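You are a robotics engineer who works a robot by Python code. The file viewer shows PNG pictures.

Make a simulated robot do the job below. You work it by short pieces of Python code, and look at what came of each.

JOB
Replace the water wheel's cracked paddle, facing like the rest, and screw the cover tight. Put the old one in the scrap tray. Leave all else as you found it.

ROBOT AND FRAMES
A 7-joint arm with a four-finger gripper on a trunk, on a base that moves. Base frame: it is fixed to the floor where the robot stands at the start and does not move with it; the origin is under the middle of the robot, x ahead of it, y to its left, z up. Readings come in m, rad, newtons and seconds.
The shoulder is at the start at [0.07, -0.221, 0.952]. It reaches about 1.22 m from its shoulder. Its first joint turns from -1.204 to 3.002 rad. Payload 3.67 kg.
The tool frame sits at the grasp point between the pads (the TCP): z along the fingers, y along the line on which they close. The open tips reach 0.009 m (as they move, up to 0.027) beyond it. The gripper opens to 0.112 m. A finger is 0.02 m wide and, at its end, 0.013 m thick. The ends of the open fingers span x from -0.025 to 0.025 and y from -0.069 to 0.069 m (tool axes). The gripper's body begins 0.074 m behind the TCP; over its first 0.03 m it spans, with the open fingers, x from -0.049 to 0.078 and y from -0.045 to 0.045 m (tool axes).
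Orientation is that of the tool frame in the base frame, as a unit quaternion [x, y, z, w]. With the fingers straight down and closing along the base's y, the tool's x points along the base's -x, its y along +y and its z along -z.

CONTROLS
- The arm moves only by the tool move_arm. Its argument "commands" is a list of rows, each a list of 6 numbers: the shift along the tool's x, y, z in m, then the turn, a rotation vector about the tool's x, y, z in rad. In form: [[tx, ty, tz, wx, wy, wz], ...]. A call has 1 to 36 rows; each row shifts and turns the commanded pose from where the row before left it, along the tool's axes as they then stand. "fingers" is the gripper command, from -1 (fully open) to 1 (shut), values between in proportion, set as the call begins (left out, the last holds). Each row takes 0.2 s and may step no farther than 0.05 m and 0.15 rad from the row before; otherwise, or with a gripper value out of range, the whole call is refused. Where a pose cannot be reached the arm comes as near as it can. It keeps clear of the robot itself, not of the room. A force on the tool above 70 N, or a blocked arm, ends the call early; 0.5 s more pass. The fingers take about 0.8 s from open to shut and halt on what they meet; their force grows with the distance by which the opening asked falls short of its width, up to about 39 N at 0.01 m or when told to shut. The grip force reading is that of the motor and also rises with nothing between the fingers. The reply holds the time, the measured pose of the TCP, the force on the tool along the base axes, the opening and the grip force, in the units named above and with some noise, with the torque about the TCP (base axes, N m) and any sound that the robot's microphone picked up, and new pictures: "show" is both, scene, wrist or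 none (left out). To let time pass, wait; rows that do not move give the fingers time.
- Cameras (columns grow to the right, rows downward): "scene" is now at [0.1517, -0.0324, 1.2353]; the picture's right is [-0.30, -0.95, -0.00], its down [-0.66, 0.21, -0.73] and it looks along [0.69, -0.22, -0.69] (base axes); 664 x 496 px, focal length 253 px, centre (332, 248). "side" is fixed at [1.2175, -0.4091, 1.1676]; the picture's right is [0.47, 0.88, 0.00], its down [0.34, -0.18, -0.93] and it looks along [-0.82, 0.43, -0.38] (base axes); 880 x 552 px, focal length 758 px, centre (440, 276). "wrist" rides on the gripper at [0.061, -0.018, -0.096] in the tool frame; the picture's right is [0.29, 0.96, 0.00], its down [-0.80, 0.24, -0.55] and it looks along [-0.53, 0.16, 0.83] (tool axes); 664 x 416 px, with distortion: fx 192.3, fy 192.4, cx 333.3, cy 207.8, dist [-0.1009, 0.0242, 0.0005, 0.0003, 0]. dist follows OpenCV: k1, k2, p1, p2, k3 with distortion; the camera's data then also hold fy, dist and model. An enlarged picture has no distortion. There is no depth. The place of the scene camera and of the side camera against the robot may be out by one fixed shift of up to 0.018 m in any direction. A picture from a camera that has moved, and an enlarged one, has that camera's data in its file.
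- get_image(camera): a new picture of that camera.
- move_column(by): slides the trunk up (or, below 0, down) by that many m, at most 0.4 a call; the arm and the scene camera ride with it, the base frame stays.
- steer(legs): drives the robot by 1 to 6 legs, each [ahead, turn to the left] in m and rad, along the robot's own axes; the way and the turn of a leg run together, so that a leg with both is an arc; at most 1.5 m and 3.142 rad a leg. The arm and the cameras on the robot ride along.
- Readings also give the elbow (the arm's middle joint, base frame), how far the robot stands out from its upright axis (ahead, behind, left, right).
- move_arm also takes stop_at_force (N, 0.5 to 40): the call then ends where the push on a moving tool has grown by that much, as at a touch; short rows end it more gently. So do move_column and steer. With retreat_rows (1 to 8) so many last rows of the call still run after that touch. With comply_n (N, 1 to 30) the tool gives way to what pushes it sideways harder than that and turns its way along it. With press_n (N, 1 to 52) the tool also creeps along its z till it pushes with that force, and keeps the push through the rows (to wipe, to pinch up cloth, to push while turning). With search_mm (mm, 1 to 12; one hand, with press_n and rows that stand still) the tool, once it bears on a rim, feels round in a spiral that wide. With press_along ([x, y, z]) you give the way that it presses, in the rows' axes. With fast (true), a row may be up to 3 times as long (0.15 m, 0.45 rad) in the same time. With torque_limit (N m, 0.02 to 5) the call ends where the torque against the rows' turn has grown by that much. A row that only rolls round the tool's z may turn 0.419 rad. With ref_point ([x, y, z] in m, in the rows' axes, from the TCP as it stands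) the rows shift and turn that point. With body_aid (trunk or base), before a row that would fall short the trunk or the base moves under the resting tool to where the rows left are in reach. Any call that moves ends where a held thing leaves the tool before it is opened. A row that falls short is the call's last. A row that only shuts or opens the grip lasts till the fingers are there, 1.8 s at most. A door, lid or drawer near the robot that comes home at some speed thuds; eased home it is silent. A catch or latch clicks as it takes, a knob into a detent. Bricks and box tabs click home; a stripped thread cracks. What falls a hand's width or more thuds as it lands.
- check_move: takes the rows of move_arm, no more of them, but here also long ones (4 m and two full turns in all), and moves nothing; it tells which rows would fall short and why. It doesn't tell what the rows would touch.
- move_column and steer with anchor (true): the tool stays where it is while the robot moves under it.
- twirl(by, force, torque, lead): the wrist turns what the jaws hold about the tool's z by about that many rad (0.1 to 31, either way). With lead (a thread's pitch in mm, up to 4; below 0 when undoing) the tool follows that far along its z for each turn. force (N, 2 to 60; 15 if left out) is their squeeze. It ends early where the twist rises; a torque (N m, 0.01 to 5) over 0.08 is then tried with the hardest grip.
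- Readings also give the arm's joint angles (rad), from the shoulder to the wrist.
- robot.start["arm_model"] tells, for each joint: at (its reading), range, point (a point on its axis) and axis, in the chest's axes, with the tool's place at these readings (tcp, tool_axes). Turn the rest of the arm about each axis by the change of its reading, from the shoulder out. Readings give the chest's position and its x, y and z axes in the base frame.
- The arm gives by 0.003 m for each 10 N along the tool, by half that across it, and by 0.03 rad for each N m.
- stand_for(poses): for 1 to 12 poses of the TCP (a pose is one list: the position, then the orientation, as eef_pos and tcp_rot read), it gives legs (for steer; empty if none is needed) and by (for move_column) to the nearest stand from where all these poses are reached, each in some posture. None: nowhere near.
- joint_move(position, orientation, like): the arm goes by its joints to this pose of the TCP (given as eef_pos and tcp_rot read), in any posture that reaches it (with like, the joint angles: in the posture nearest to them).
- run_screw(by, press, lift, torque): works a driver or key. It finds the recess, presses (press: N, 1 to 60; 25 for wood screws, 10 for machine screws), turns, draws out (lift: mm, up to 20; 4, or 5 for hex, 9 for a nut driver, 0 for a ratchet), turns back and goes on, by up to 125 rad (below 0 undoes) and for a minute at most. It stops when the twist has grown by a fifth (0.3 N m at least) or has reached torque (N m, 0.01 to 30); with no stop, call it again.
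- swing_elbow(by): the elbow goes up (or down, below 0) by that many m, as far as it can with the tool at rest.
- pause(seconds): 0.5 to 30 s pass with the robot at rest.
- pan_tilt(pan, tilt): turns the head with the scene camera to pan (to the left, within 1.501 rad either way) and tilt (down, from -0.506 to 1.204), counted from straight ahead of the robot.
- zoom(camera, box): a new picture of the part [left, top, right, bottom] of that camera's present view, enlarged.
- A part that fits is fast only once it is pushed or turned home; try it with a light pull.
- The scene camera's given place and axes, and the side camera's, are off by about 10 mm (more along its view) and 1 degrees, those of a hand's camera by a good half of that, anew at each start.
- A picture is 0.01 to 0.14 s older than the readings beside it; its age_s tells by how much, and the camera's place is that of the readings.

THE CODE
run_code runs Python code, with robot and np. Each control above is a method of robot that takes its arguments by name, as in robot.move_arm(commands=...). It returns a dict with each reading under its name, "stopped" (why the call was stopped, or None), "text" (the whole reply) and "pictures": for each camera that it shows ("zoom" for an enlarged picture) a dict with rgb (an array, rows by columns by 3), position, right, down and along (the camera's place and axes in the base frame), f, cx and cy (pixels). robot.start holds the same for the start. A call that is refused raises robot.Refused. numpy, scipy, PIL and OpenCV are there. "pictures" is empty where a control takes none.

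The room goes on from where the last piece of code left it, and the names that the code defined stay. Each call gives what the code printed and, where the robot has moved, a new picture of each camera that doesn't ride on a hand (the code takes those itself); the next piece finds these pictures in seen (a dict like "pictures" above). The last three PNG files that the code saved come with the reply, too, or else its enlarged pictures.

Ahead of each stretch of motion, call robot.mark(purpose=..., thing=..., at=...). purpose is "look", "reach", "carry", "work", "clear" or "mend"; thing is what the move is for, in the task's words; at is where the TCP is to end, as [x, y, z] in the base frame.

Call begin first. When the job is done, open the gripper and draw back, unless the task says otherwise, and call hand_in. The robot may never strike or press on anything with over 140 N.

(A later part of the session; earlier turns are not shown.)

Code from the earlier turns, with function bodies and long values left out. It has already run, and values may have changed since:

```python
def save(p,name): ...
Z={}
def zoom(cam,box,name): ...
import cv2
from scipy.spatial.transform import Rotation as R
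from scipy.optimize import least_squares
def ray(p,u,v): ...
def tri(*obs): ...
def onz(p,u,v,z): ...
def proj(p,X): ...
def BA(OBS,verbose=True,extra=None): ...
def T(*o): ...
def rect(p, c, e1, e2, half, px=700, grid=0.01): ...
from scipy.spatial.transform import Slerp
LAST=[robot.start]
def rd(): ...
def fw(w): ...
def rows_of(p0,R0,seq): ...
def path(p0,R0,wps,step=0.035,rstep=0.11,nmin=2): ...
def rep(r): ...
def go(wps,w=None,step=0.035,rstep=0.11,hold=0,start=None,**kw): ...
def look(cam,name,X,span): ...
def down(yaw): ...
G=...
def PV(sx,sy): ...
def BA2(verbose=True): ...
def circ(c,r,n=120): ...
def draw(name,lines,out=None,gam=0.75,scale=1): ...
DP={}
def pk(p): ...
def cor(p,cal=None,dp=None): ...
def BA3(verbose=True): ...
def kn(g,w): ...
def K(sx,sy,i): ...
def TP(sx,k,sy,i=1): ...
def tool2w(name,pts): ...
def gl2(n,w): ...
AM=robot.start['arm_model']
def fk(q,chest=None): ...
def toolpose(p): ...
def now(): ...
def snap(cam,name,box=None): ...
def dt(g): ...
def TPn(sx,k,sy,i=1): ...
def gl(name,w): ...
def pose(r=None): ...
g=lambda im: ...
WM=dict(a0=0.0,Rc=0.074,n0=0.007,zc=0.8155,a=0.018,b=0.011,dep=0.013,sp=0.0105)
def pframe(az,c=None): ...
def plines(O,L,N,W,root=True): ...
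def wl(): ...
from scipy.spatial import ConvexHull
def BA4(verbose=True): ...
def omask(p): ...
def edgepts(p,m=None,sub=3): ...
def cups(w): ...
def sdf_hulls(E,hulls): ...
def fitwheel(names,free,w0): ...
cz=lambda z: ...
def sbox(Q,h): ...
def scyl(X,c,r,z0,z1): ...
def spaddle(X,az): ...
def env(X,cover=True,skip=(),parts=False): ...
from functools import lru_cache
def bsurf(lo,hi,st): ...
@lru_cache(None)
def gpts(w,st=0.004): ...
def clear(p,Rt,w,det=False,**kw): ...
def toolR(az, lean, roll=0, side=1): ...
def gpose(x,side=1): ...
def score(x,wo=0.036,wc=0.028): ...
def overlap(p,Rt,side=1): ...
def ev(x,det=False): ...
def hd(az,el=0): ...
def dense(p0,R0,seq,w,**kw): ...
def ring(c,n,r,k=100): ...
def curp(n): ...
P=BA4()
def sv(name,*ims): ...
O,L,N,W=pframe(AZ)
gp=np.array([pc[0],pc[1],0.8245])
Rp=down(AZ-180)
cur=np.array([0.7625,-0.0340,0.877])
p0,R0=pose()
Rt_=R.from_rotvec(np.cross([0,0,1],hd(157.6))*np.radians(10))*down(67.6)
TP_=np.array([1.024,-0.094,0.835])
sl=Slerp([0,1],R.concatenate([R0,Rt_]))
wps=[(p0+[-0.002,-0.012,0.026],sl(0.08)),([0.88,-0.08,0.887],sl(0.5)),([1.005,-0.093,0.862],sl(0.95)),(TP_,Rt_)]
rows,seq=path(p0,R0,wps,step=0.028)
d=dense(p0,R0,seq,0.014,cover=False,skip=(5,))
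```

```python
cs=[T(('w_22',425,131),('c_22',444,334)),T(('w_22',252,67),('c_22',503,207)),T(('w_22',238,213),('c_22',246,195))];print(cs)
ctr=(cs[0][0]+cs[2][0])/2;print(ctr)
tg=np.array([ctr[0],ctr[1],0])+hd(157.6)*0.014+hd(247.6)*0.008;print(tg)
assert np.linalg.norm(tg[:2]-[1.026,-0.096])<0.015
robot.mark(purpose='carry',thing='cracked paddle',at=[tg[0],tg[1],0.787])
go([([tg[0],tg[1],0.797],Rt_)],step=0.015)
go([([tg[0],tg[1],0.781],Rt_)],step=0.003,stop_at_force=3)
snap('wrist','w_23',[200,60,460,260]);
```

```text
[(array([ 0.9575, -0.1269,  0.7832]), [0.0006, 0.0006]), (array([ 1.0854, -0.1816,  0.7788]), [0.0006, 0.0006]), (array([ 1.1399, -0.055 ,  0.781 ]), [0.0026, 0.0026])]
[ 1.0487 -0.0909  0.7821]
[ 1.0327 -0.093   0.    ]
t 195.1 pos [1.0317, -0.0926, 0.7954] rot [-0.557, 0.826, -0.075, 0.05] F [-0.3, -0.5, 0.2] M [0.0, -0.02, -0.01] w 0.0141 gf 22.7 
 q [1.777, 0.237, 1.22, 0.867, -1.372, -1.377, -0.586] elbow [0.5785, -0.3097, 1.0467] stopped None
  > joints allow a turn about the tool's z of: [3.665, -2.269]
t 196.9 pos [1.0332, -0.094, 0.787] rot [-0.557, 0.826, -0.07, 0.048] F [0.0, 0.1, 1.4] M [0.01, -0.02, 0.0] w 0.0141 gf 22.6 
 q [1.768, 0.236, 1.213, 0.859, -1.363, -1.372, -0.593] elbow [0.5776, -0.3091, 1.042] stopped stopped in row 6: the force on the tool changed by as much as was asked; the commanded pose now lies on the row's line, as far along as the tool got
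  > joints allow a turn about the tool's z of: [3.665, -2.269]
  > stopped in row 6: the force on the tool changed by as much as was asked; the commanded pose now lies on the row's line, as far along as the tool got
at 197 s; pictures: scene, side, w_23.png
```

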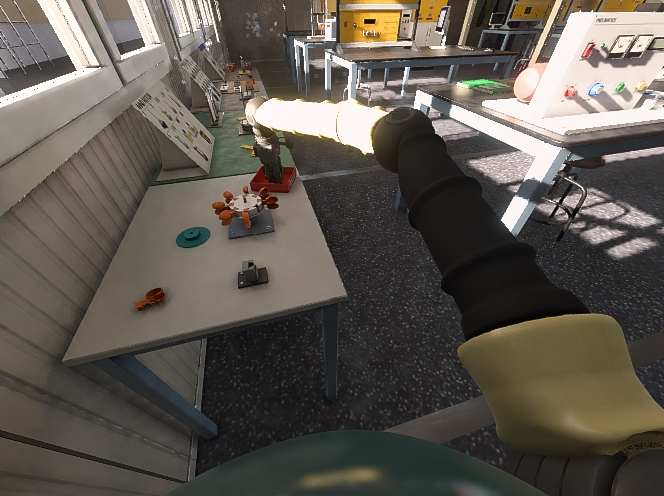

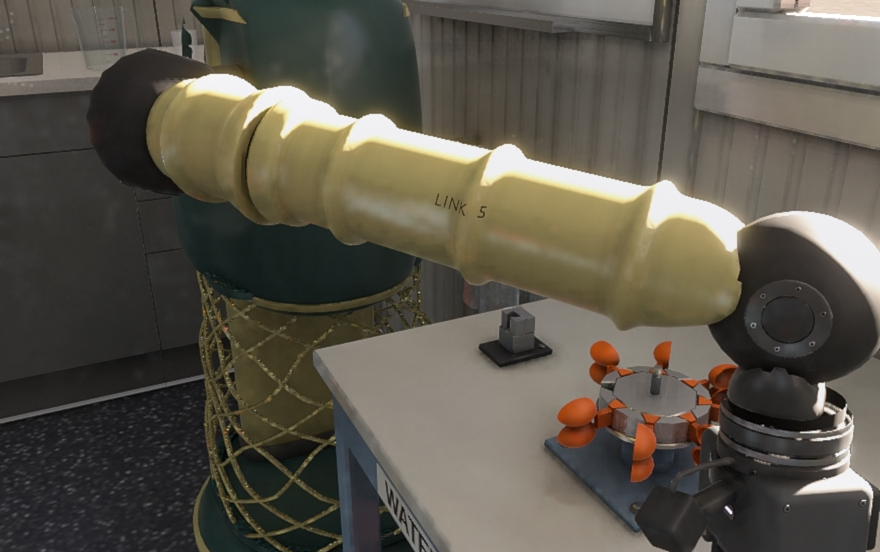

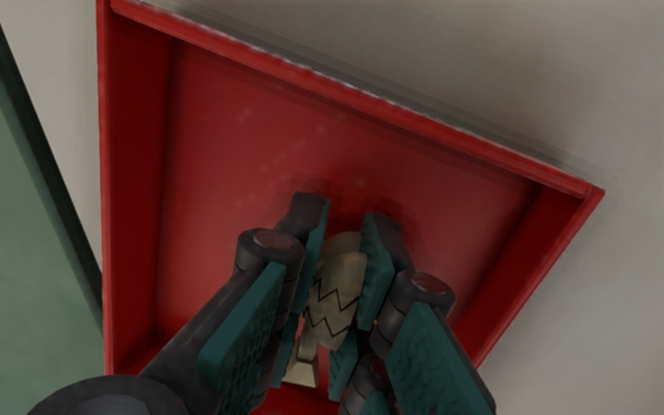

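```python
TZ=0.7500
SC=(P['cupA']+P['cupB'])/2;SW=P['cupB']-P['cupA'];SW[2]=0;SW/=np.linalg.norm(SW);SL=np.cross(SW,[0,0,1]);SN=np.array([0,0,1.]);print(SC,SL,SW)
def grasp_local(th,u,v,side=1,ph=0):
    # tool pose in paddle axes (L,N,W), origin at the middle of the rim plane
    t=np.radians(th);b=np.array([np.sin(t),np.cos(t),0]);z=-b;x=side*np.array([np.cos(t),-np.sin(t),0])
    B=np.c_[x,np.zeros(3),z];return B,u,v
def tool_from_paddle(c,L,N,W,th,u,v,side=1,ph=0):
    t=np.radians(th);z=-(np.sin(t)*L+np.cos(t)*N);x=side*(np.cos(t)*L-np.sin(t)*N)
    Rt=R.from_matrix(np.c_[x,np.cross(z,x),z])
    Rt=R.from_rotvec(np.cross(-z,W)*np.radians(ph))*Rt
    return c-Rt.apply([side*(0.025-u/1000),0,0.0272-v/1000]),Rt
IC=O+0.074*L+0.007*N
for side in(1,-1):
  for th in(40,45,50,55,60,65):
    for u,v in((10,6),(8,8)):
        pp,Rp_=tool_from_paddle(SC,SL,SN,SW,th,u,v,side);pi,Ri=tool_from_paddle(IC,L,N,W,th,u,v,side)
        a=clear(pp,Rp_,0.044,True,cover=False)[:2]
        b={}
        for w,dzs in((0.042,np.arange(0,0.026,0.003)),(0.052,[0])):
          for dz in dzs:
            for k,vv in env(pi+[0,0,dz]+Ri.apply(gpts(w)),cover=False,skip=(5,),parts=True).items():b[k]=min(b.get(k,1),vv.min())
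        print(side,th,u,v,a,sorted([(round(float(x)*1000,1),k) for k,x in b.items()])[:5])
```

```text
[0.5921 0.2406 0.7636] [ 0.4365 -0.8997  0.    ] [0.8997 0.4365 0.    ]
1 40 10 6 [(2.9, 'table'), (60.8, 'pad3')] [(-10.1, 'holder'), (-1.6, 'pad4'), (1.8, 'flange'), (4.3, 'hub'), (11.5, 'bolt0.767-0.033')]
1 40 8 8 [(2.7, 'table'), (63.1, 'pad3')] [(-9.7, 'holder'), (-3.6, 'pad4'), (-0.6, 'flange'), (1.9, 'hub'), (11.2, 'bolt0.767-0.033')]
1 45 10 6 [(2.6, 'table'), (56.8, 'pad3')] [(-6.9, 'holder'), (0.1, 'pad4'), (5.1, 'flange'), (7.6, 'hub'), (11.5, 'bolt0.767-0.033')]
1 45 8 8 [(2.6, 'table'), (59.0, 'pad3')] [(-8.8, 'holder'), (-1.9, 'pad4'), (2.9, 'flange'), (5.4, 'hub'), (11.2, 'bolt0.767-0.033')]
1 50 10 6 [(2.4, 'table'), (54.0, 'pad3')] [(0.1, 'holder'), (1.3, 'pad4'), (8.6, 'flange'), (11.1, 'hub'), (11.4, 'bolt0.767-0.033')]
1 50 8 8 [(2.6, 'table'), (56.1, 'pad3')] [(-2.0, 'holder'), (-0.6, 'pad4'), (6.5, 'flange'), (9.0, 'hub'), (11.2, 'bolt0.767-0.033')]
1 55 10 6 [(2.2, 'table'), (52.7, 'pad3')] [(0.8, 'holder'), (2.1, 'pad4'), (11.3, 'bolt0.767-0.033'), (12.0, 'flange'), (14.0, 'table')]
1 55 8 8 [(2.7, 'table'), (54.5, 'pad3')] [(0.1, 'pad4'), (2.6, 'holder'), (10.0, 'flange'), (11.2, 'bolt0.767-0.033'), (12.5, 'hub')]
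1 60 10 6 [(-4.7, 'table'), (42.1, 'pad4')] [(2.3, 'pad4'), (9.2, 'holder'), (11.2, 'bolt0.767-0.033'), (14.0, 'table'), (14.9, 'flange')]
1 60 8 8 [(-4.0, 'table'), (44.3, 'pad4')] [(0.3, 'pad4'), (6.8, 'holder'), (11.2, 'bolt0.767-0.033'), (12.9, 'flange'), (14.0, 'table')]
1 65 10 6 [(-16.3, 'table'), (25.4, 'pad4')] [(2.0, 'pad4'), (11.2, 'bolt0.767-0.033'), (13.2, 'holder'), (14.0, 'table'), (17.4, 'flange')]
1 65 8 8 [(-15.4, 'table'), (27.4, 'pad4')] [(0.1, 'pad4'), (11.2, 'bolt0.767-0.033'), (12.7, 'holder'), (14.0, 'table'), (15.4, 'flange')]
-1 40 10 6 [(2.9, 'table'), (92.8, 'holder')] [(-10.1, 'holder'), (-1.6, 'pad4'), (1.8, 'flange'), (4.3, 'hub'), (11.5, 'bolt0.767-0.033')]
-1 40 8 8 [(2.7, 'table'), (94.5, 'holder')] [(-9.7, 'holder'), (-3.6, 'pad4'), (-0.6, 'flange'), (1.9, 'hub'), (11.2, 'bolt0.767-0.033')]
-1 45 10 6 [(2.6, 'table'), (82.1, 'holder')] [(-6.9, 'holder'), (0.1, 'pad4'), (5.1, 'flange'), (7.6, 'hub'), (11.5, 'bolt0.767-0.033')]
-1 45 8 8 [(2.6, 'table'), (83.9, 'holder')] [(-8.8, 'holder'), (-1.9, 'pad4'), (2.9, 'flange'), (5.4, 'hub'), (11.2, 'bolt0.767-0.033')]
-1 50 10 6 [(2.4, 'table'), (72.6, 'holder')] [(-4.8, 'holder'), (1.3, 'pad4'), (8.6, 'flange'), (11.1, 'hub'), (11.4, 'bolt0.767-0.033')]
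-1 50 8 8 [(2.6, 'table'), (74.5, 'holder')] [(-2.9, 'holder'), (-0.6, 'pad4'), (6.5, 'flange'), (9.0, 'hub'), (11.2, 'bolt0.767-0.033')]
-1 55 10 6 [(2.2, 'table'), (61.6, 'pad4')] [(-11.1, 'holder'), (2.1, 'pad4'), (11.3, 'bolt0.767-0.033'), (12.0, 'flange'), (14.0, 'table')]
-1 55 8 8 [(2.7, 'table'), (63.5, 'pad4')] [(-9.4, 'holder'), (0.1, 'pad4'), (10.0, 'flange'), (11.2, 'bolt0.767-0.033'), (12.5, 'hub')]
-1 60 10 6 [(2.1, 'table'), (42.1, 'pad4')] [(-14.6, 'holder'), (2.3, 'pad4'), (11.2, 'bolt0.767-0.033'), (14.0, 'table'), (14.9, 'flange')]
-1 60 8 8 [(2.9, 'table'), (44.2, 'pad4')] [(-16.5, 'holder'), (0.3, 'pad4'), (11.2, 'bolt0.767-0.033'), (12.9, 'flange'), (14.0, 'table')]
-1 65 10 6 [(2.2, 'table'), (25.4, 'pad4')] [(-13.3, 'holder'), (2.0, 'pad4'), (11.2, 'bolt0.767-0.033'), (14.0, 'table'), (17.4, 'flange')]
-1 65 8 8 [(3.1, 'table'), (27.4, 'pad4')] [(-12.4, 'holder'), (0.1, 'pad4'), (11.2, 'bolt0.767-0.033'), (14.0, 'table'), (15.4, 'flange')]
at 197 s; pictures: none, as the robot has not moved
```

```python
_gp0=gpts.__wrapped__
@lru_cache(None)
def gpts(w,st=0.004):
    A=_gp0(w,st)
    cam=(A[:,0]>0.054);A=A[~(cam&((A[:,0]>0.093)|(A[:,2]<-0.131)|((A[:,0]>0.08)&(A[:,2]>-0.104))))]
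    return np.vstack([A,[[0.093,y,z] for y in(-0.04,-0.02,-0.005) for z in(-0.11,-0.122)]])
TH,U_,V_=59,11.3,5.7
pp,Rs=tool_from_paddle(SC,SL,SN,SW,TH,U_,V_);pi,Ri=tool_from_paddle(IC,L,N,W,TH,U_,V_)
print(pp,clear(pp,Rs,0.044,True,cover=False),pi,[clear(pi+[0,0,dz],Ri,0.042,True,cover=False,skip=(5,))[:3] for dz in(0,0.01,0.02)])
p0,R0=pose();sl=Slerp([0,1],R.concatenate([R0,Rs]))
pre=pp+0.022*SL+0.03*SN
wps=[(p0+[-0.01,0.004,0.065],R0),([0.93,-0.03,0.935],sl(0.2)),([0.77,0.11,0.95],sl(0.55)),([0.645,0.19,0.885],sl(0.92)),(pre,Rs)]
rows,seq=path(p0,R0,wps,step=0.04,rstep=0.11);d=dense(p0,R0,seq,0.054,cover=False,skip=(5,));print(d,len(rows))
print(robot.check_move(commands=rows+rows_of(pre,Rs,[(pp,Rs)]))['text'])
slx=Slerp([0,1],R.concatenate([Rs,Ri]))
print(robot.check_move(commands=rows+rows_of(pre,Rs,[(pp+[0,0,0.08],Rs),(np.array([0.68,0.07,0.91]),slx(0.5)),(pi+[0,0,0.06],Ri),(pi,Ri)]))['text'])
print([np.round(p,3).tolist() for p,_ in seq[:5]])
```

```text
[0.5971 0.2304 0.7864] [(1.2, 'table'), (44.6, 'pad4'), (51.9, 'holder'), (61.8, 'pad3'), (64.7, 'plate')] [ 0.7358 -0.0188  0.8127] [[(7.4, 'pad4'), (7.8, 'holder'), (16.2, 'bolt0.767-0.033')], [(3.6, 'pad4'), (7.8, 'holder'), (14.7, 'flange')], [(3.6, 'pad4'), (11.7, 'holder'), (14.7, 'flange')]]
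[8, 27, 58, 77, 71, 71, 72, 63, 63, 70, 80, 81, 86, 89, 72, 50, 38, 37, 32] 19
every row is in reach
every row is in reach
[[1.032, -0.094, 0.801], [1.028, -0.092, 0.832], [1.017, -0.087, 0.865], [0.994, -0.073, 0.895], [0.963, -0.053, 0.921]]
at 197 s; pictures: scene, side
```

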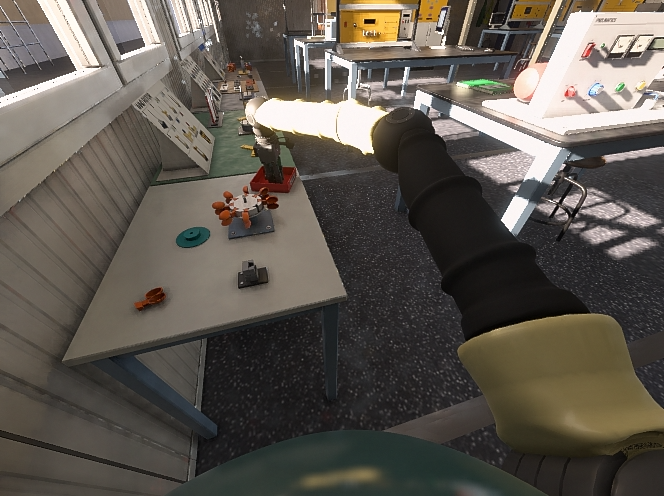

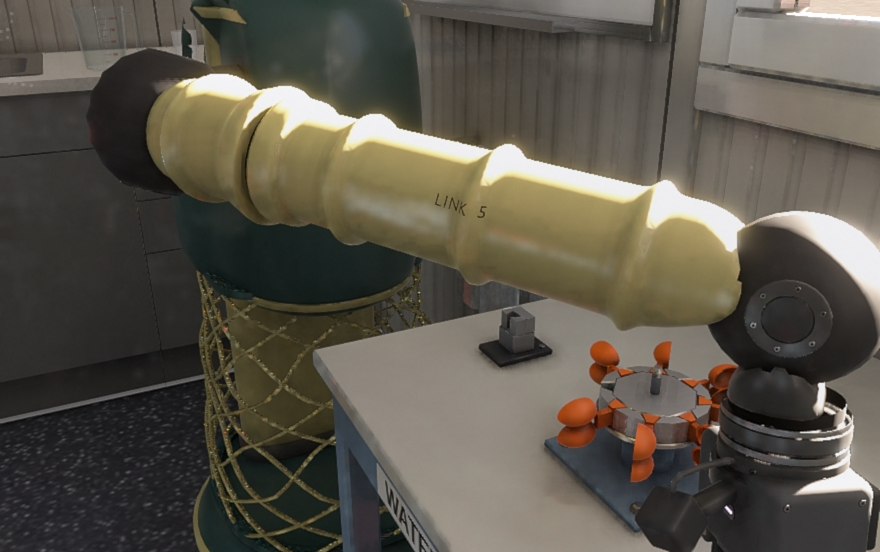

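```python
robot.mark(purpose='clear',thing='cracked paddle',at=seq[2][0].tolist())
r=rep(robot.move_arm(commands=[[0.]*6]*2+rows[:3],fingers=fw(0.028)))
snap('wrist','w_24',[200,60,460,260])
if r['stopped'] is None:
    robot.mark(purpose='reach',thing='spare paddle',at=pp.tolist())
    rep(robot.move_arm(commands=rows[3:]+[[0.]*6],fingers=fw(0.054)))
    look('wrist','w_25',SC,0.11);look('scene','c_25',SC+[0,0,0.015],0.15)
```

```text
t 199.3 pos [1.0175, -0.0866, 0.8649] rot [-0.563, 0.823, -0.057, 0.054] F [0.9, -0.2, 0.0] M [0.01, 0.01, -0.01] w 0.0278 gf 0.1 
 q [1.848, 0.255, 1.243, 0.901, -1.318, -1.436, -0.597] elbow [0.5655, -0.3207, 1.082] stopped None
  > joints allow a turn about the tool's z of: [3.665, -2.269]
t 202.8 pos [0.6066, 0.2142, 0.8152] rot [0.737, -0.465, -0.416, -0.261] F [0.1, -0.7, 0.6] M [0.01, -0.01, 0.01] w 0.054 gf 0.0 
 q [1.436, 0.45, 1.696, 1.815, -0.934, -0.901, -0.901] elbow [0.55, -0.4132, 0.8899] stopped None
  > joints allow a turn about the tool's z of: [5.411, -2.269]
at 203 s; pictures: scene, side, w_24.png, w_25.png, c_25.png
```

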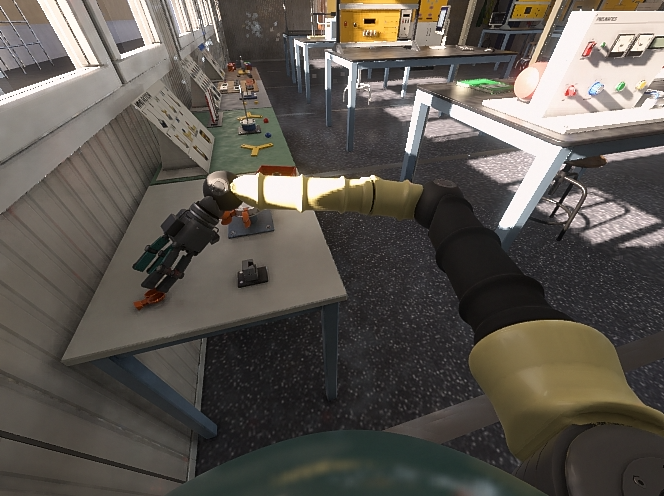

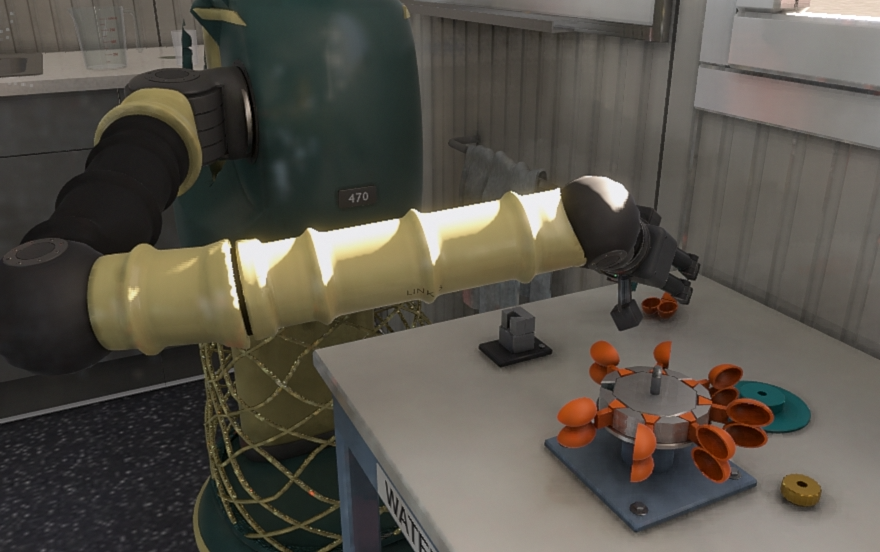

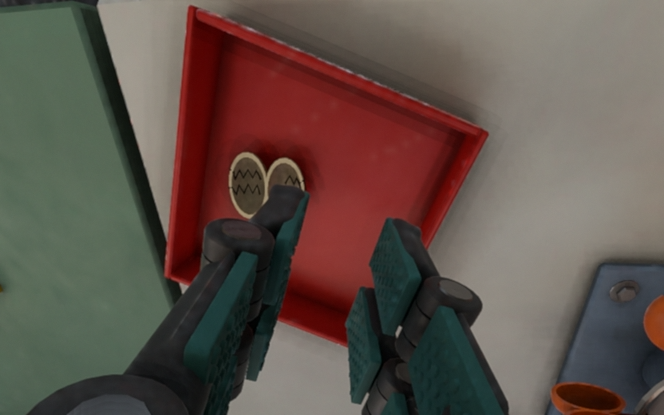

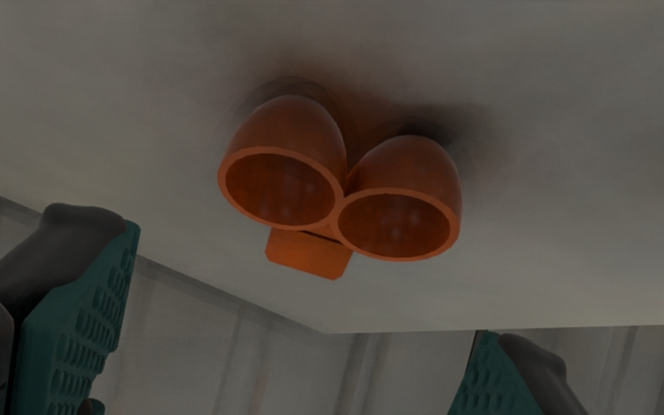

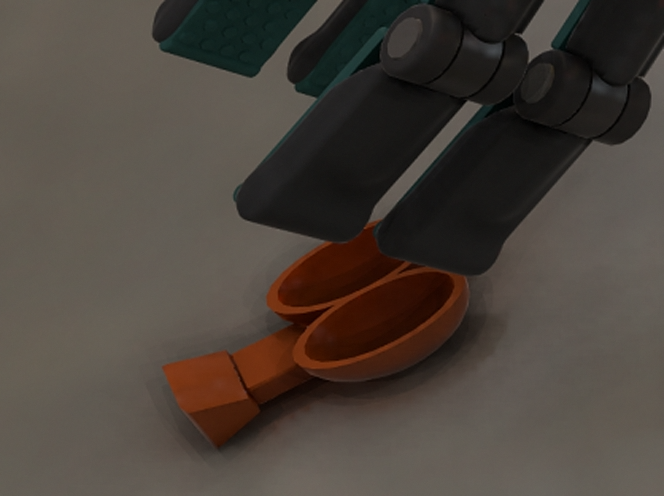

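```python
look('side','s_25',SC+[0,0,0.015],0.15)
def root_pts():
    return np.array([[l,s*n,t*w] for l,n,w in[(0.0345,0.0083,0.008),(0.0462,0.0036,0.008),(0.0354,0.0071,0.009),(0.0462,0.0029,0.009)] for s in(-1,1) for t in(-1,1)])
def stem_pts(): return np.array([[l,s*0.003,t*0.007] for l in(0.046,0.064) for s in(-1,1) for t in(-1,1)])
PC=np.array([0.074,0.007,0])
def pieces(): return [q-PC for q in cups(WM)+[stem_pts(),root_pts()]]
def fitpad(names,c,B,prior=(0.003,0.06),masks=None,verbose=True):
    # c: middle of rim plane; B: columns L,N,W
    EE={n:edgepts(Z[n],m=None if masks is None else masks.get(n),sub=2) for n in names};cc={n:cor(Z[n]) for n in names};ps=pieces()
    def st(x): return c+x[:3],R.from_rotvec(x[3:]).as_matrix()@B
    def res(x,n,E):
        c1,B1=st(x);return sdf_hulls(E,[ConvexHull(proj(cc[n],c1+q@B1.T)).equations for q in ps])
    x=np.zeros(6);sc={n:cc[n]['f']/np.linalg.norm(c-cc[n]['position'])/1000 for n in names}
    for gate,fs in((4,0.8),(1.5,0.4),(0.9,0.25)):
        E2={n:EE[n][np.abs(res(x,n,EE[n]))<gate*sc[n]] for n in names}
        def f(x): return np.r_[np.concatenate([res(x,n,E2[n])/sc[n] for n in names]),x[:3]/prior[0]*0.3,x[3:]/prior[1]*0.3]
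        x=least_squares(f,x,loss='cauchy',f_scale=fs,x_scale=[.001]*3+[.03]*3,max_nfev=20).x
    if verbose:print('shift mm',(x[:3]*1000).round(2),'rot deg',np.degrees(x[3:]).round(2),{n:(len(E2[n]),round(float(np.median(np.abs(res(x,n,E2[n])))/sc[n]),2)) for n in names})
    return st(x)
def padlines(c,B):
    L_,N_,W_=B.T;ls=plines(c-0.074*L_-0.007*N_,L_,N_,W_)[:2];r=root_pts()-PC
    for idx in([0,2,6,4,0],[1,3,7,5,1],[0,1],[2,3],[4,5],[6,7],[8,10,14,12,8],[9,11,15,13,9]):ls.append(c+r[idx]@B.T)
    return ls
B0=np.c_[SL,SN,SW]
c1,B1=fitpad(['c_spare','s_spare','c_25','s_25'],SC,B0)
c2,B2=fitpad(['w_25','c_25','s_25'],c1,B1)
print(c1,c2,B2.T,Z['w_25']['eef'][0],LAST[0]['eef_pos'],pre)
sv('d1',draw('w_25',padlines(c1,B1)+gl('w_25',0.054),scale=1.3),draw('c_25',padlines(c1,B1)+gl('c_25',0.054),scale=1.1))
sv('d2',draw('s_25',padlines(c1,B1)+gl('s_25',0.054)),draw('s_spare',padlines(c1,B1)))
def ikstep(q,p,Rt,it=8):
    q=np.array(q,float)
    for _ in range(it):
        x,M,_p=fk(q);e=np.r_[p-x,(Rt*R.from_matrix(M).inv()).as_rotvec()];J=np.zeros((6,7))
        for i in range(7):
            d=q.copy();d[i]+=1e-5;x2,M2,_p=fk(d);J[:,i]=np.r_[x2-x,R.from_matrix(M2@M.T).as_rotvec()]/1e-5
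        q+=J.T@np.linalg.solve(J@J.T+1e-5*np.eye(6),e)
    return q
q=[1.848,0.255,1.243,0.901,-1.318,-1.436,-0.597]
for p_,r_ in seq[3:]:q=ikstep(q,p_,r_,3)
print(q,fk(q)[2][3],'actual',LAST[0]['joint angles'])
```

```text
shift mm [-0.14  0.27  0.49] rot deg [-0.75 -0.4  -0.31] {'c_spare': (480, 0.31), 's_spare': (674, 0.15), 'c_25': (344, 0.38), 's_25': (376, 0.18)}
shift mm [ 0.14  0.02 -1.06] rot deg [ 0.45  3.2  -0.57] {'w_25': (245, 0.26), 'c_25': (264, 0.32), 's_25': (391, 0.25)}
[0.592  0.2409 0.7641] [0.5921 0.2409 0.763 ] [[ 0.4226 -0.9062 -0.0161]
 [ 0.0491  0.0051  0.9988]
 [ 0.905   0.4229 -0.0466]] [0.6081 0.2134 0.8149] [0.6066, 0.2142, 0.8152] [0.6067 0.2106 0.8164]
[ 1.4361  0.4585  1.6945  1.8207 -0.9227 -0.9009 -0.9133] [ 0.5493 -0.419   0.8906] actual [1.436, 0.45, 1.696, 1.815, -0.934, -0.901, -0.901]
at 203 s; pictures: s_25.png, d1.png, d2.png
```

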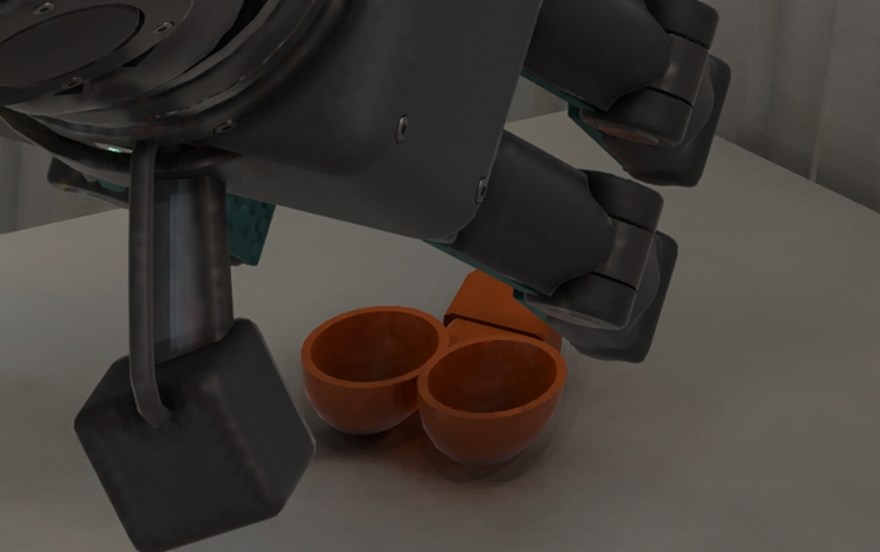

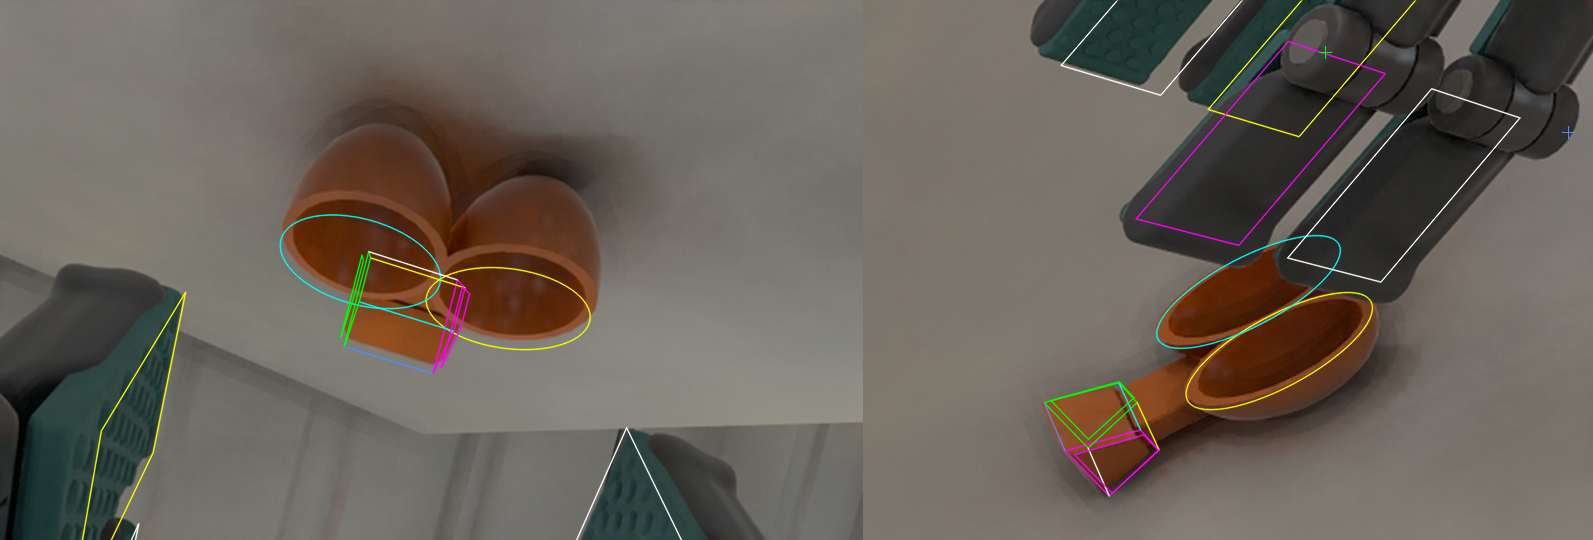

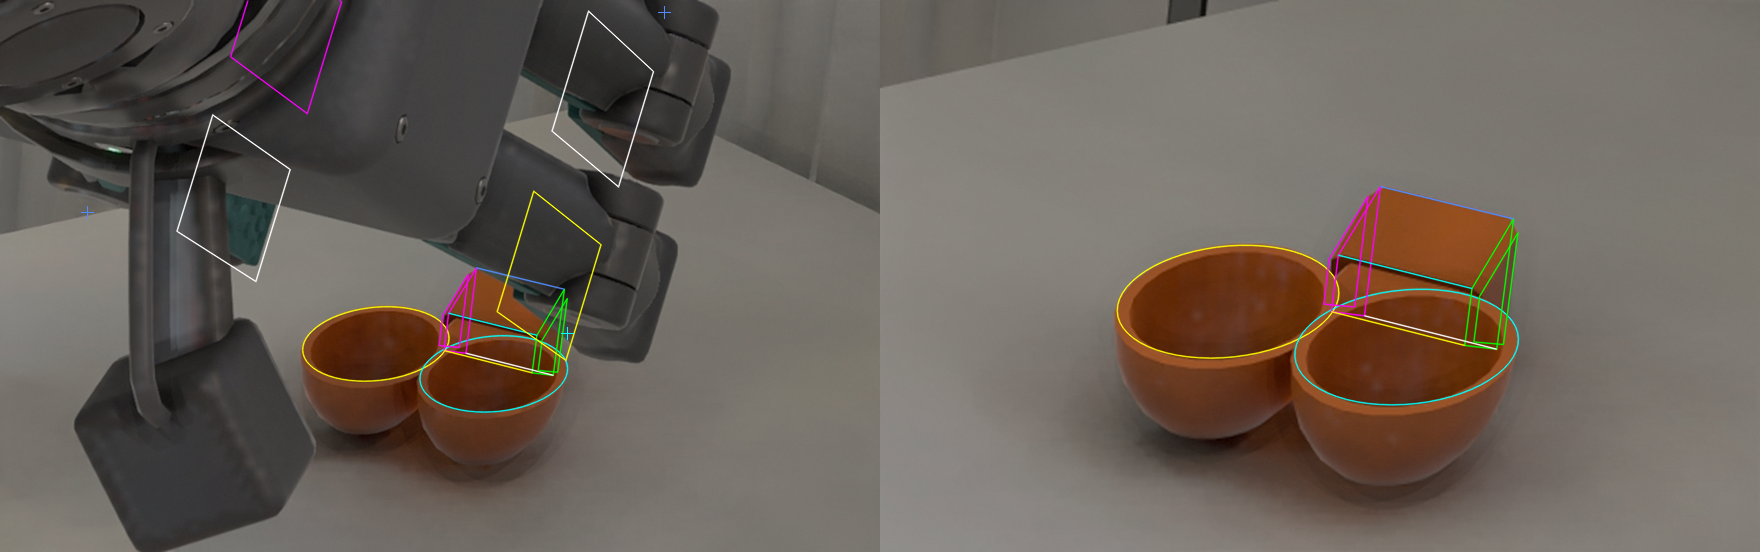

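```python
def padcorner(x,sy,w): return np.array([x,sy*(w/2+G['dy']),kn(G,w)[1]+dt(G)])
def knuck(sx,sy,w): y,z=kn(G,w);return np.array([sx*G['xk'],sy*y,z])
def fithand(wname,c,B,feats,extra=()):
    key=pk(Z[wname]);e,q=Z[wname]['eef'];Rt=R.from_quat(q);E=edgepts(Z[wname],sub=2) if c is not None else None;ps=pieces()
    sc=Z[wname]['f']/0.12/1000
    def res(x,E):
        cc=cor(Z[wname],None,{key:x});return sdf_hulls(E,[ConvexHull(proj(cc,c+q_@B.T)).equations for q_ in ps])/sc
    x=np.zeros(6)
    def fr(x):
        r=[]
        for n,v,u_,v_ in feats:
            cc=cor(Z[n]);X=e+x[:3]+(R.from_rotvec(x[3:])*Rt).apply(v);r+=list((proj(cc,X)[0]-[u_,v_])/(cc['f']/np.linalg.norm(X-cc['position'])/1000)/(0.8 if cc['cam']=='scene' else 0.4))
        for X,u_,v_ in extra:r+=list((proj(cor(Z[wname],None,{key:x}),X)[0]-[u_,v_])/sc/0.25)
        return np.array(r)
    for gate in(5,2,1):
        E2=E[np.abs(res(x,E))<gate] if c is not None else None
        f=lambda x:np.r_[res(x,E2)/0.3*np.sqrt(12/len(E2)) if c is not None else [],fr(x),x[:3]/0.002,x[3:]/0.003]
        x=least_squares(f,x,loss='soft_l1',x_scale=0.001).x
    DP[key]=x;print('dp',(x*1000).round(2),'feat res',fr(x).round(1));return e+x[:3],R.from_rotvec(x[3:])*Rt
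SC,SB=c1,B1;SL=B1[:,0]*[1,1,0];SL/=np.linalg.norm(SL);SW=np.cross(SN,SL)
cur,Rcur=fithand('w_25',c1,B1,[('c_25',padcorner(-0.025,-1,0.054),163,48),('c_25',padcorner(-0.005,-1,0.054),253,76),('c_25',knuck(-1,1,0.054),404,38),('s_25',padcorner(0.025,1,0.054),259,264)])
print(cur,(Rcur*Rs.inv()).as_rotvec(degrees=True))
sv('d1',draw('w_25',padlines(c1,B1)+gl('w_25',0.054),scale=1.3),draw('c_25',padlines(c1,B1)+gl('c_25',0.054),scale=1.1))
def armclear(q):
    pts=fk(q)[2];el,wr=pts[3],pts[5];u=(wr-el)/np.linalg.norm(wr-el)
    X=el+np.outer(np.linspace(0,1,40),wr-el);D=env(X,cover=False,skip=(5,),parts=True)
    return el.round(3).tolist(),sorted([(int((v.min()-0.048)*1000),k) for k,v in D.items()])[:2]
pp,Rs=tool_from_paddle(SC,SL,SN,SW,TH,U_,V_)
def simpath(q,p0,R0,wps,every=3):
    _,sq=path(p0,R0,wps,step=0.03,rstep=0.1)
    for i,(p_,r_) in enumerate(sq):
        q=ikstep(q,p_,r_,3)
        if i%every==0 or i==len(sq)-1:print('  ',p_.round(3),q.round(2),armclear(q))
    return q
q=simpath(LAST[0]['joint angles'],cur,Rcur,[(pp,Rs)])
slx=Slerp([0,1],R.concatenate([Rs,Ri]))
q=simpath(q,pp,Rs,[(pp+[0,0,0.07],Rs),(np.array([0.67,0.08,0.91]),slx(0.5)),(pi+[0,0,0.06],Ri),(pi,Ri)])
```

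```text
dp [ -0.05   1.25   2.4  -11.72   0.33   0.67] feat res [ 1.5  1.9  2.2  1.5  0.2  0.7 -1.1  0.8]
[0.608  0.2147 0.8174] [-0.8625  0.0949 -0.3473]
   [0.605 0.219 0.81 ] [ 1.43  0.44  1.69  1.82 -0.94 -0.89 -0.89] ([0.552, -0.412, 0.889], [(53, 'pad4'), (72, 'pad3')])
   [0.597 0.231 0.787] [ 1.41  0.43  1.67  1.82 -0.97 -0.86 -0.9 ] ([0.553, -0.405, 0.875], [(36, 'pad4'), (57, 'pad3')])
   [0.597 0.231 0.8  ] [ 1.42  0.43  1.68  1.82 -0.96 -0.86 -0.89] ([0.554, -0.404, 0.882], [(46, 'pad4'), (66, 'pad3')])
   [0.598 0.228 0.865] [ 1.53  0.44  1.69  1.86 -0.99 -0.85 -0.79] ([0.556, -0.411, 0.936], [(115, 'pad4'), (132, 'pad3')])
   [0.616 0.189 0.891] [ 1.71  0.54  1.58  1.99 -1.26 -0.72 -0.59] ([0.532, -0.456, 1.014], [(170, 'pad4'), (183, 'holder')])
   [0.646 0.126 0.906] [ 1.84  0.65  1.47  2.11 -1.62 -0.67 -0.35] ([0.492, -0.506, 1.066], [(203, 'pad4'), (204, 'holder')])
   [0.673 0.076 0.91 ] [ 1.88  0.72  1.42  2.21 -2.08 -0.75 -0.08] ([0.468, -0.536, 1.072], [(202, 'holder'), (216, 'pad4')])
   [0.699 0.034 0.906] [ 1.82  0.76  1.42  2.28 -2.5  -0.93  0.08] ([0.462, -0.552, 1.046], [(177, 'holder'), (203, 'table')])
   [ 0.724 -0.002  0.894] [ 1.74  0.76  1.38  2.3  -2.89 -1.13  0.16] ([0.466, -0.555, 1.011], [(134, 'holder'), (149, 'table')])
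   [ 0.736 -0.019  0.874] [ 1.64  0.71  1.32  2.29 -3.26 -1.38  0.2 ] ([0.487, -0.535, 0.972], [(73, 'holder'), (78, 'table')])
   [ 0.736 -0.019  0.813] [ 1.56  0.69  1.26  2.26 -3.4  -1.4   0.24] ([0.492, -0.527, 0.934], [(14, 'table'), (35, 'holder')])
at 203 s; pictures: d1.png
```

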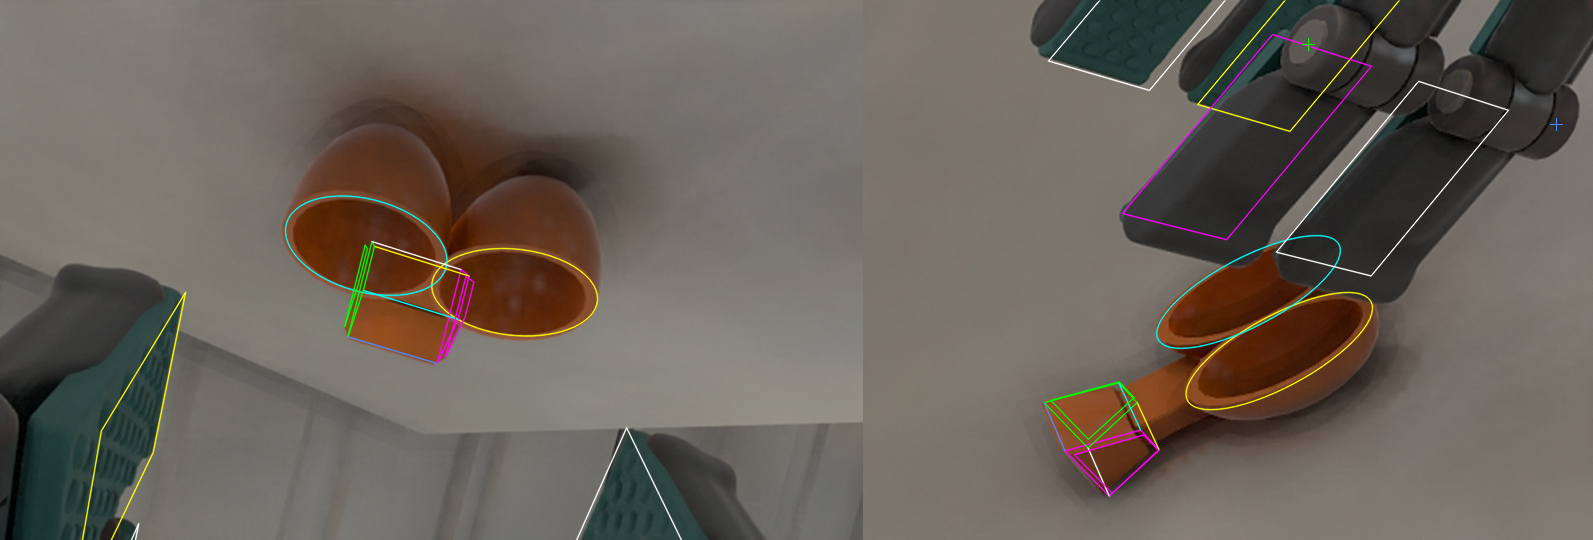

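```python
RG=np.array(AM['range'])
AX=[np.array(a)/np.linalg.norm(a) for a in AM['axis']]
def fkJ(q,dz=0):
    M=np.eye(4);ps=[];ax=[]
    for i in range(7):
        p=np.array(AM['point'][i]);ps.append(M[:3,:3]@p+M[:3,3]);ax.append(M[:3,:3]@AX[i])
        Rr=cv2.Rodrigues(AX[i]*(q[i]-AM['at'][i]))[0];A=np.eye(4);A[:3,:3]=Rr;A[:3,3]=p-Rr@p;M=M@A
    ch=np.array([0.0003,-0.0005,0.9516+dz]);x=M[:3,:3]@AM['tcp']+M[:3,3]
    J=np.array([np.r_[np.cross(a,x-p),a] for a,p in zip(ax,ps)]).T
    return x+ch,M[:3,:3]@np.array(AM['tool_axes']).T,np.array(ps)+ch,J
def ik(q,p,Rt,dz=0,it=6):
    q=np.array(q,float)
    for _ in range(it):
        x,M,_p,J=fkJ(q,dz);e=np.r_[p-x,(Rt*R.from_matrix(M).inv()).as_rotvec()];q+=J.T@np.linalg.solve(J@J.T+1e-5*np.eye(6),e)
    return q
def family(q,p,Rt,dz=0,n=14,st=0.25):
    q=ik(q,p,Rt,dz,20);out=[];nv=None
    for i in range(n):
        _,_,ps,J=fkJ(q,dz);out.append((q.copy(),ps[3]))
        v=np.linalg.svd(J)[2][-1]
        if nv is None: v*=np.sign(fkJ(q+1e-3*v,dz)[2][3][2]-ps[3][2])
        else: v*=np.sign(v@nv)
        nv=v;q=ik(q+st*v,p,Rt,dz)
    return out
for dz in(0,):
    print('insert',dz)
    for q_,e in family(q,pi,Ri,dz):print(q_.round(2),e.round(2),'flip',round(q_[4]+np.pi,2),round((q_[6]+2*np.pi)%(2*np.pi)-np.pi,2))
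print('pick')
for q_,e in family(LAST[0]['joint angles'],pp,Rs,0):print(q_.round(2),e.round(2),'flip',round(q_[4]%(2*np.pi)-np.pi,2),round((q_[6]+2*np.pi)%(2*np.pi)-np.pi,2))
```

```text
insert 0
[ 1.56  0.69  1.26  2.26 -3.4  -1.4   0.24] [ 0.49 -0.53  0.93] flip -0.26 -2.9
[ 1.7   0.65  1.1   2.26 -3.37 -1.43  0.37] [ 0.5  -0.51  0.99] flip -0.23 -2.77
[ 1.83  0.58  0.96  2.26 -3.34 -1.46  0.5 ] [ 0.51 -0.48  1.05] flip -0.19 -2.64
[ 1.95  0.5   0.82  2.26 -3.29 -1.48  0.64] [ 0.52 -0.45  1.1 ] flip -0.15 -2.5
[ 2.05  0.4   0.7   2.26 -3.25 -1.5   0.79] [ 0.52 -0.4   1.15] flip -0.11 -2.35
[ 2.14  0.28  0.58  2.26 -3.2  -1.51  0.94] [ 0.51 -0.35  1.2 ] flip -0.06 -2.2
[ 2.22  0.15  0.48  2.26 -3.14 -1.52  1.11] [ 0.5  -0.28  1.24] flip -0.0 -2.04
[ 2.29  0.01  0.39  2.26 -3.09 -1.51  1.27] [ 0.48 -0.22  1.27] flip 0.05 -1.87
[ 2.34 -0.13  0.3   2.26 -3.03 -1.5   1.44] [ 0.46 -0.14  1.28] flip 0.11 -1.71
[ 2.38 -0.28  0.22  2.26 -2.98 -1.48  1.6 ] [ 0.44 -0.07  1.29] flip 0.16 -1.54
[ 2.41 -0.44  0.14  2.26 -2.94 -1.45  1.77] [0.41 0.   1.28] flip 0.21 -1.37
[ 2.43 -0.6   0.06  2.26 -2.89 -1.41  1.94] [0.38 0.07 1.25] flip 0.25 -1.2
[ 2.43 -0.75 -0.02  2.26 -2.86 -1.37  2.1 ] [0.35 0.13 1.22] flip 0.28 -1.04
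[ 2.42 -0.9  -0.12  2.26 -2.83 -1.32  2.26] [0.31 0.18 1.17] flip 0.31 -0.88
pick
[ 1.41  0.43  1.67  1.82 -0.97 -0.86 -0.9 ] [ 0.55 -0.4   0.88] flip 2.17 2.24
[ 1.51  0.43  1.54  1.82 -0.83 -0.77 -0.99] [ 0.56 -0.41  0.92] flip 2.31 2.15
[ 1.61  0.42  1.42  1.82 -0.68 -0.71 -1.1 ] [ 0.56 -0.4   0.97] flip 2.46 2.04
[ 1.7   0.41  1.31  1.82 -0.53 -0.65 -1.22] [ 0.56 -0.39  1.01] flip 2.61 1.92
[ 1.79  0.38  1.21  1.82 -0.36 -0.62 -1.35] [ 0.56 -0.38  1.05] flip 2.78 1.79
[ 1.86  0.35  1.12  1.82 -0.19 -0.6  -1.48] [ 0.55 -0.37  1.08] flip 2.95 1.66
[ 1.93  0.32  1.04  1.82 -0.02 -0.59 -1.62] [ 0.55 -0.35  1.11] flip 3.12 1.52
[ 1.99  0.28  0.95  1.82  0.15 -0.59 -1.77] [ 0.54 -0.34  1.14] flip -2.99 1.38
[ 2.05  0.23  0.87  1.82  0.32 -0.61 -1.91] [ 0.53 -0.31  1.17] flip -2.82 1.24
[ 2.12  0.18  0.79  1.82  0.49 -0.65 -2.04] [ 0.53 -0.29  1.2 ] flip -2.65 1.1
[ 2.18  0.11  0.71  1.82  0.66 -0.7  -2.17] [ 0.51 -0.26  1.22] flip -2.48 0.97
[ 2.24  0.03  0.62  1.82  0.82 -0.77 -2.29] [ 0.5  -0.22  1.25] flip -2.32 0.86
[ 2.3  -0.06  0.53  1.82  0.97 -0.86 -2.39] [ 0.48 -0.17  1.27] flip -2.17 0.76
[ 2.35 -0.16  0.43  1.82  1.11 -0.97 -2.47] [ 0.46 -0.12  1.29] flip -2.03 0.67
at 203 s; pictures: none, as the robot has not moved
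```

```python
R0=pose()[1];cur=np.array([0.6076,0.2143,0.8172])
robot.mark(purpose='reach',thing='spare paddle',at=pp.tolist())
go([(pp+0.004*SL+0.010*SN,Rs),(pp,Rs)],start=(cur,R0),step=0.005,stop_at_force=3,hold=1)
look('wrist','w_26',SC,0.10);look('scene','c_26',SC+[0,0,0.01],0.15);look('side','s_26',SC+[0,0,0.015],0.15)
print(Z['w_26']['eef'][0],pp)
key=pk(Z['w_26']);DP[key]=np.r_[pp-Z['w_26']['eef'][0],0,0,0]
sv('d1',draw('w_26',padlines(SC,SB)+gl('w_26',0.054),scale=1.3),draw('c_26',padlines(SC,SB)+gl('c_26',0.054),scale=1.1))
```

```text
t 205.1 pos [0.5979, 0.2286, 0.787] rot [0.737, -0.463, -0.416, -0.265] F [0.1, -0.2, 0.4] M [0.01, 0.04, 0.02] w 0.054 gf 0.1 
 q [1.414, 0.431, 1.662, 1.82, -0.958, -0.852, -0.915] elbow [0.5526, -0.406, 0.8761] stopped None
  > joints allow a turn about the tool's z of: [5.411, -2.269]
[0.599  0.2284 0.7869] [0.5969 0.2306 0.7869]
at 205 s; pictures: scene, side, c_26.png, s_26.png, d1.png
```

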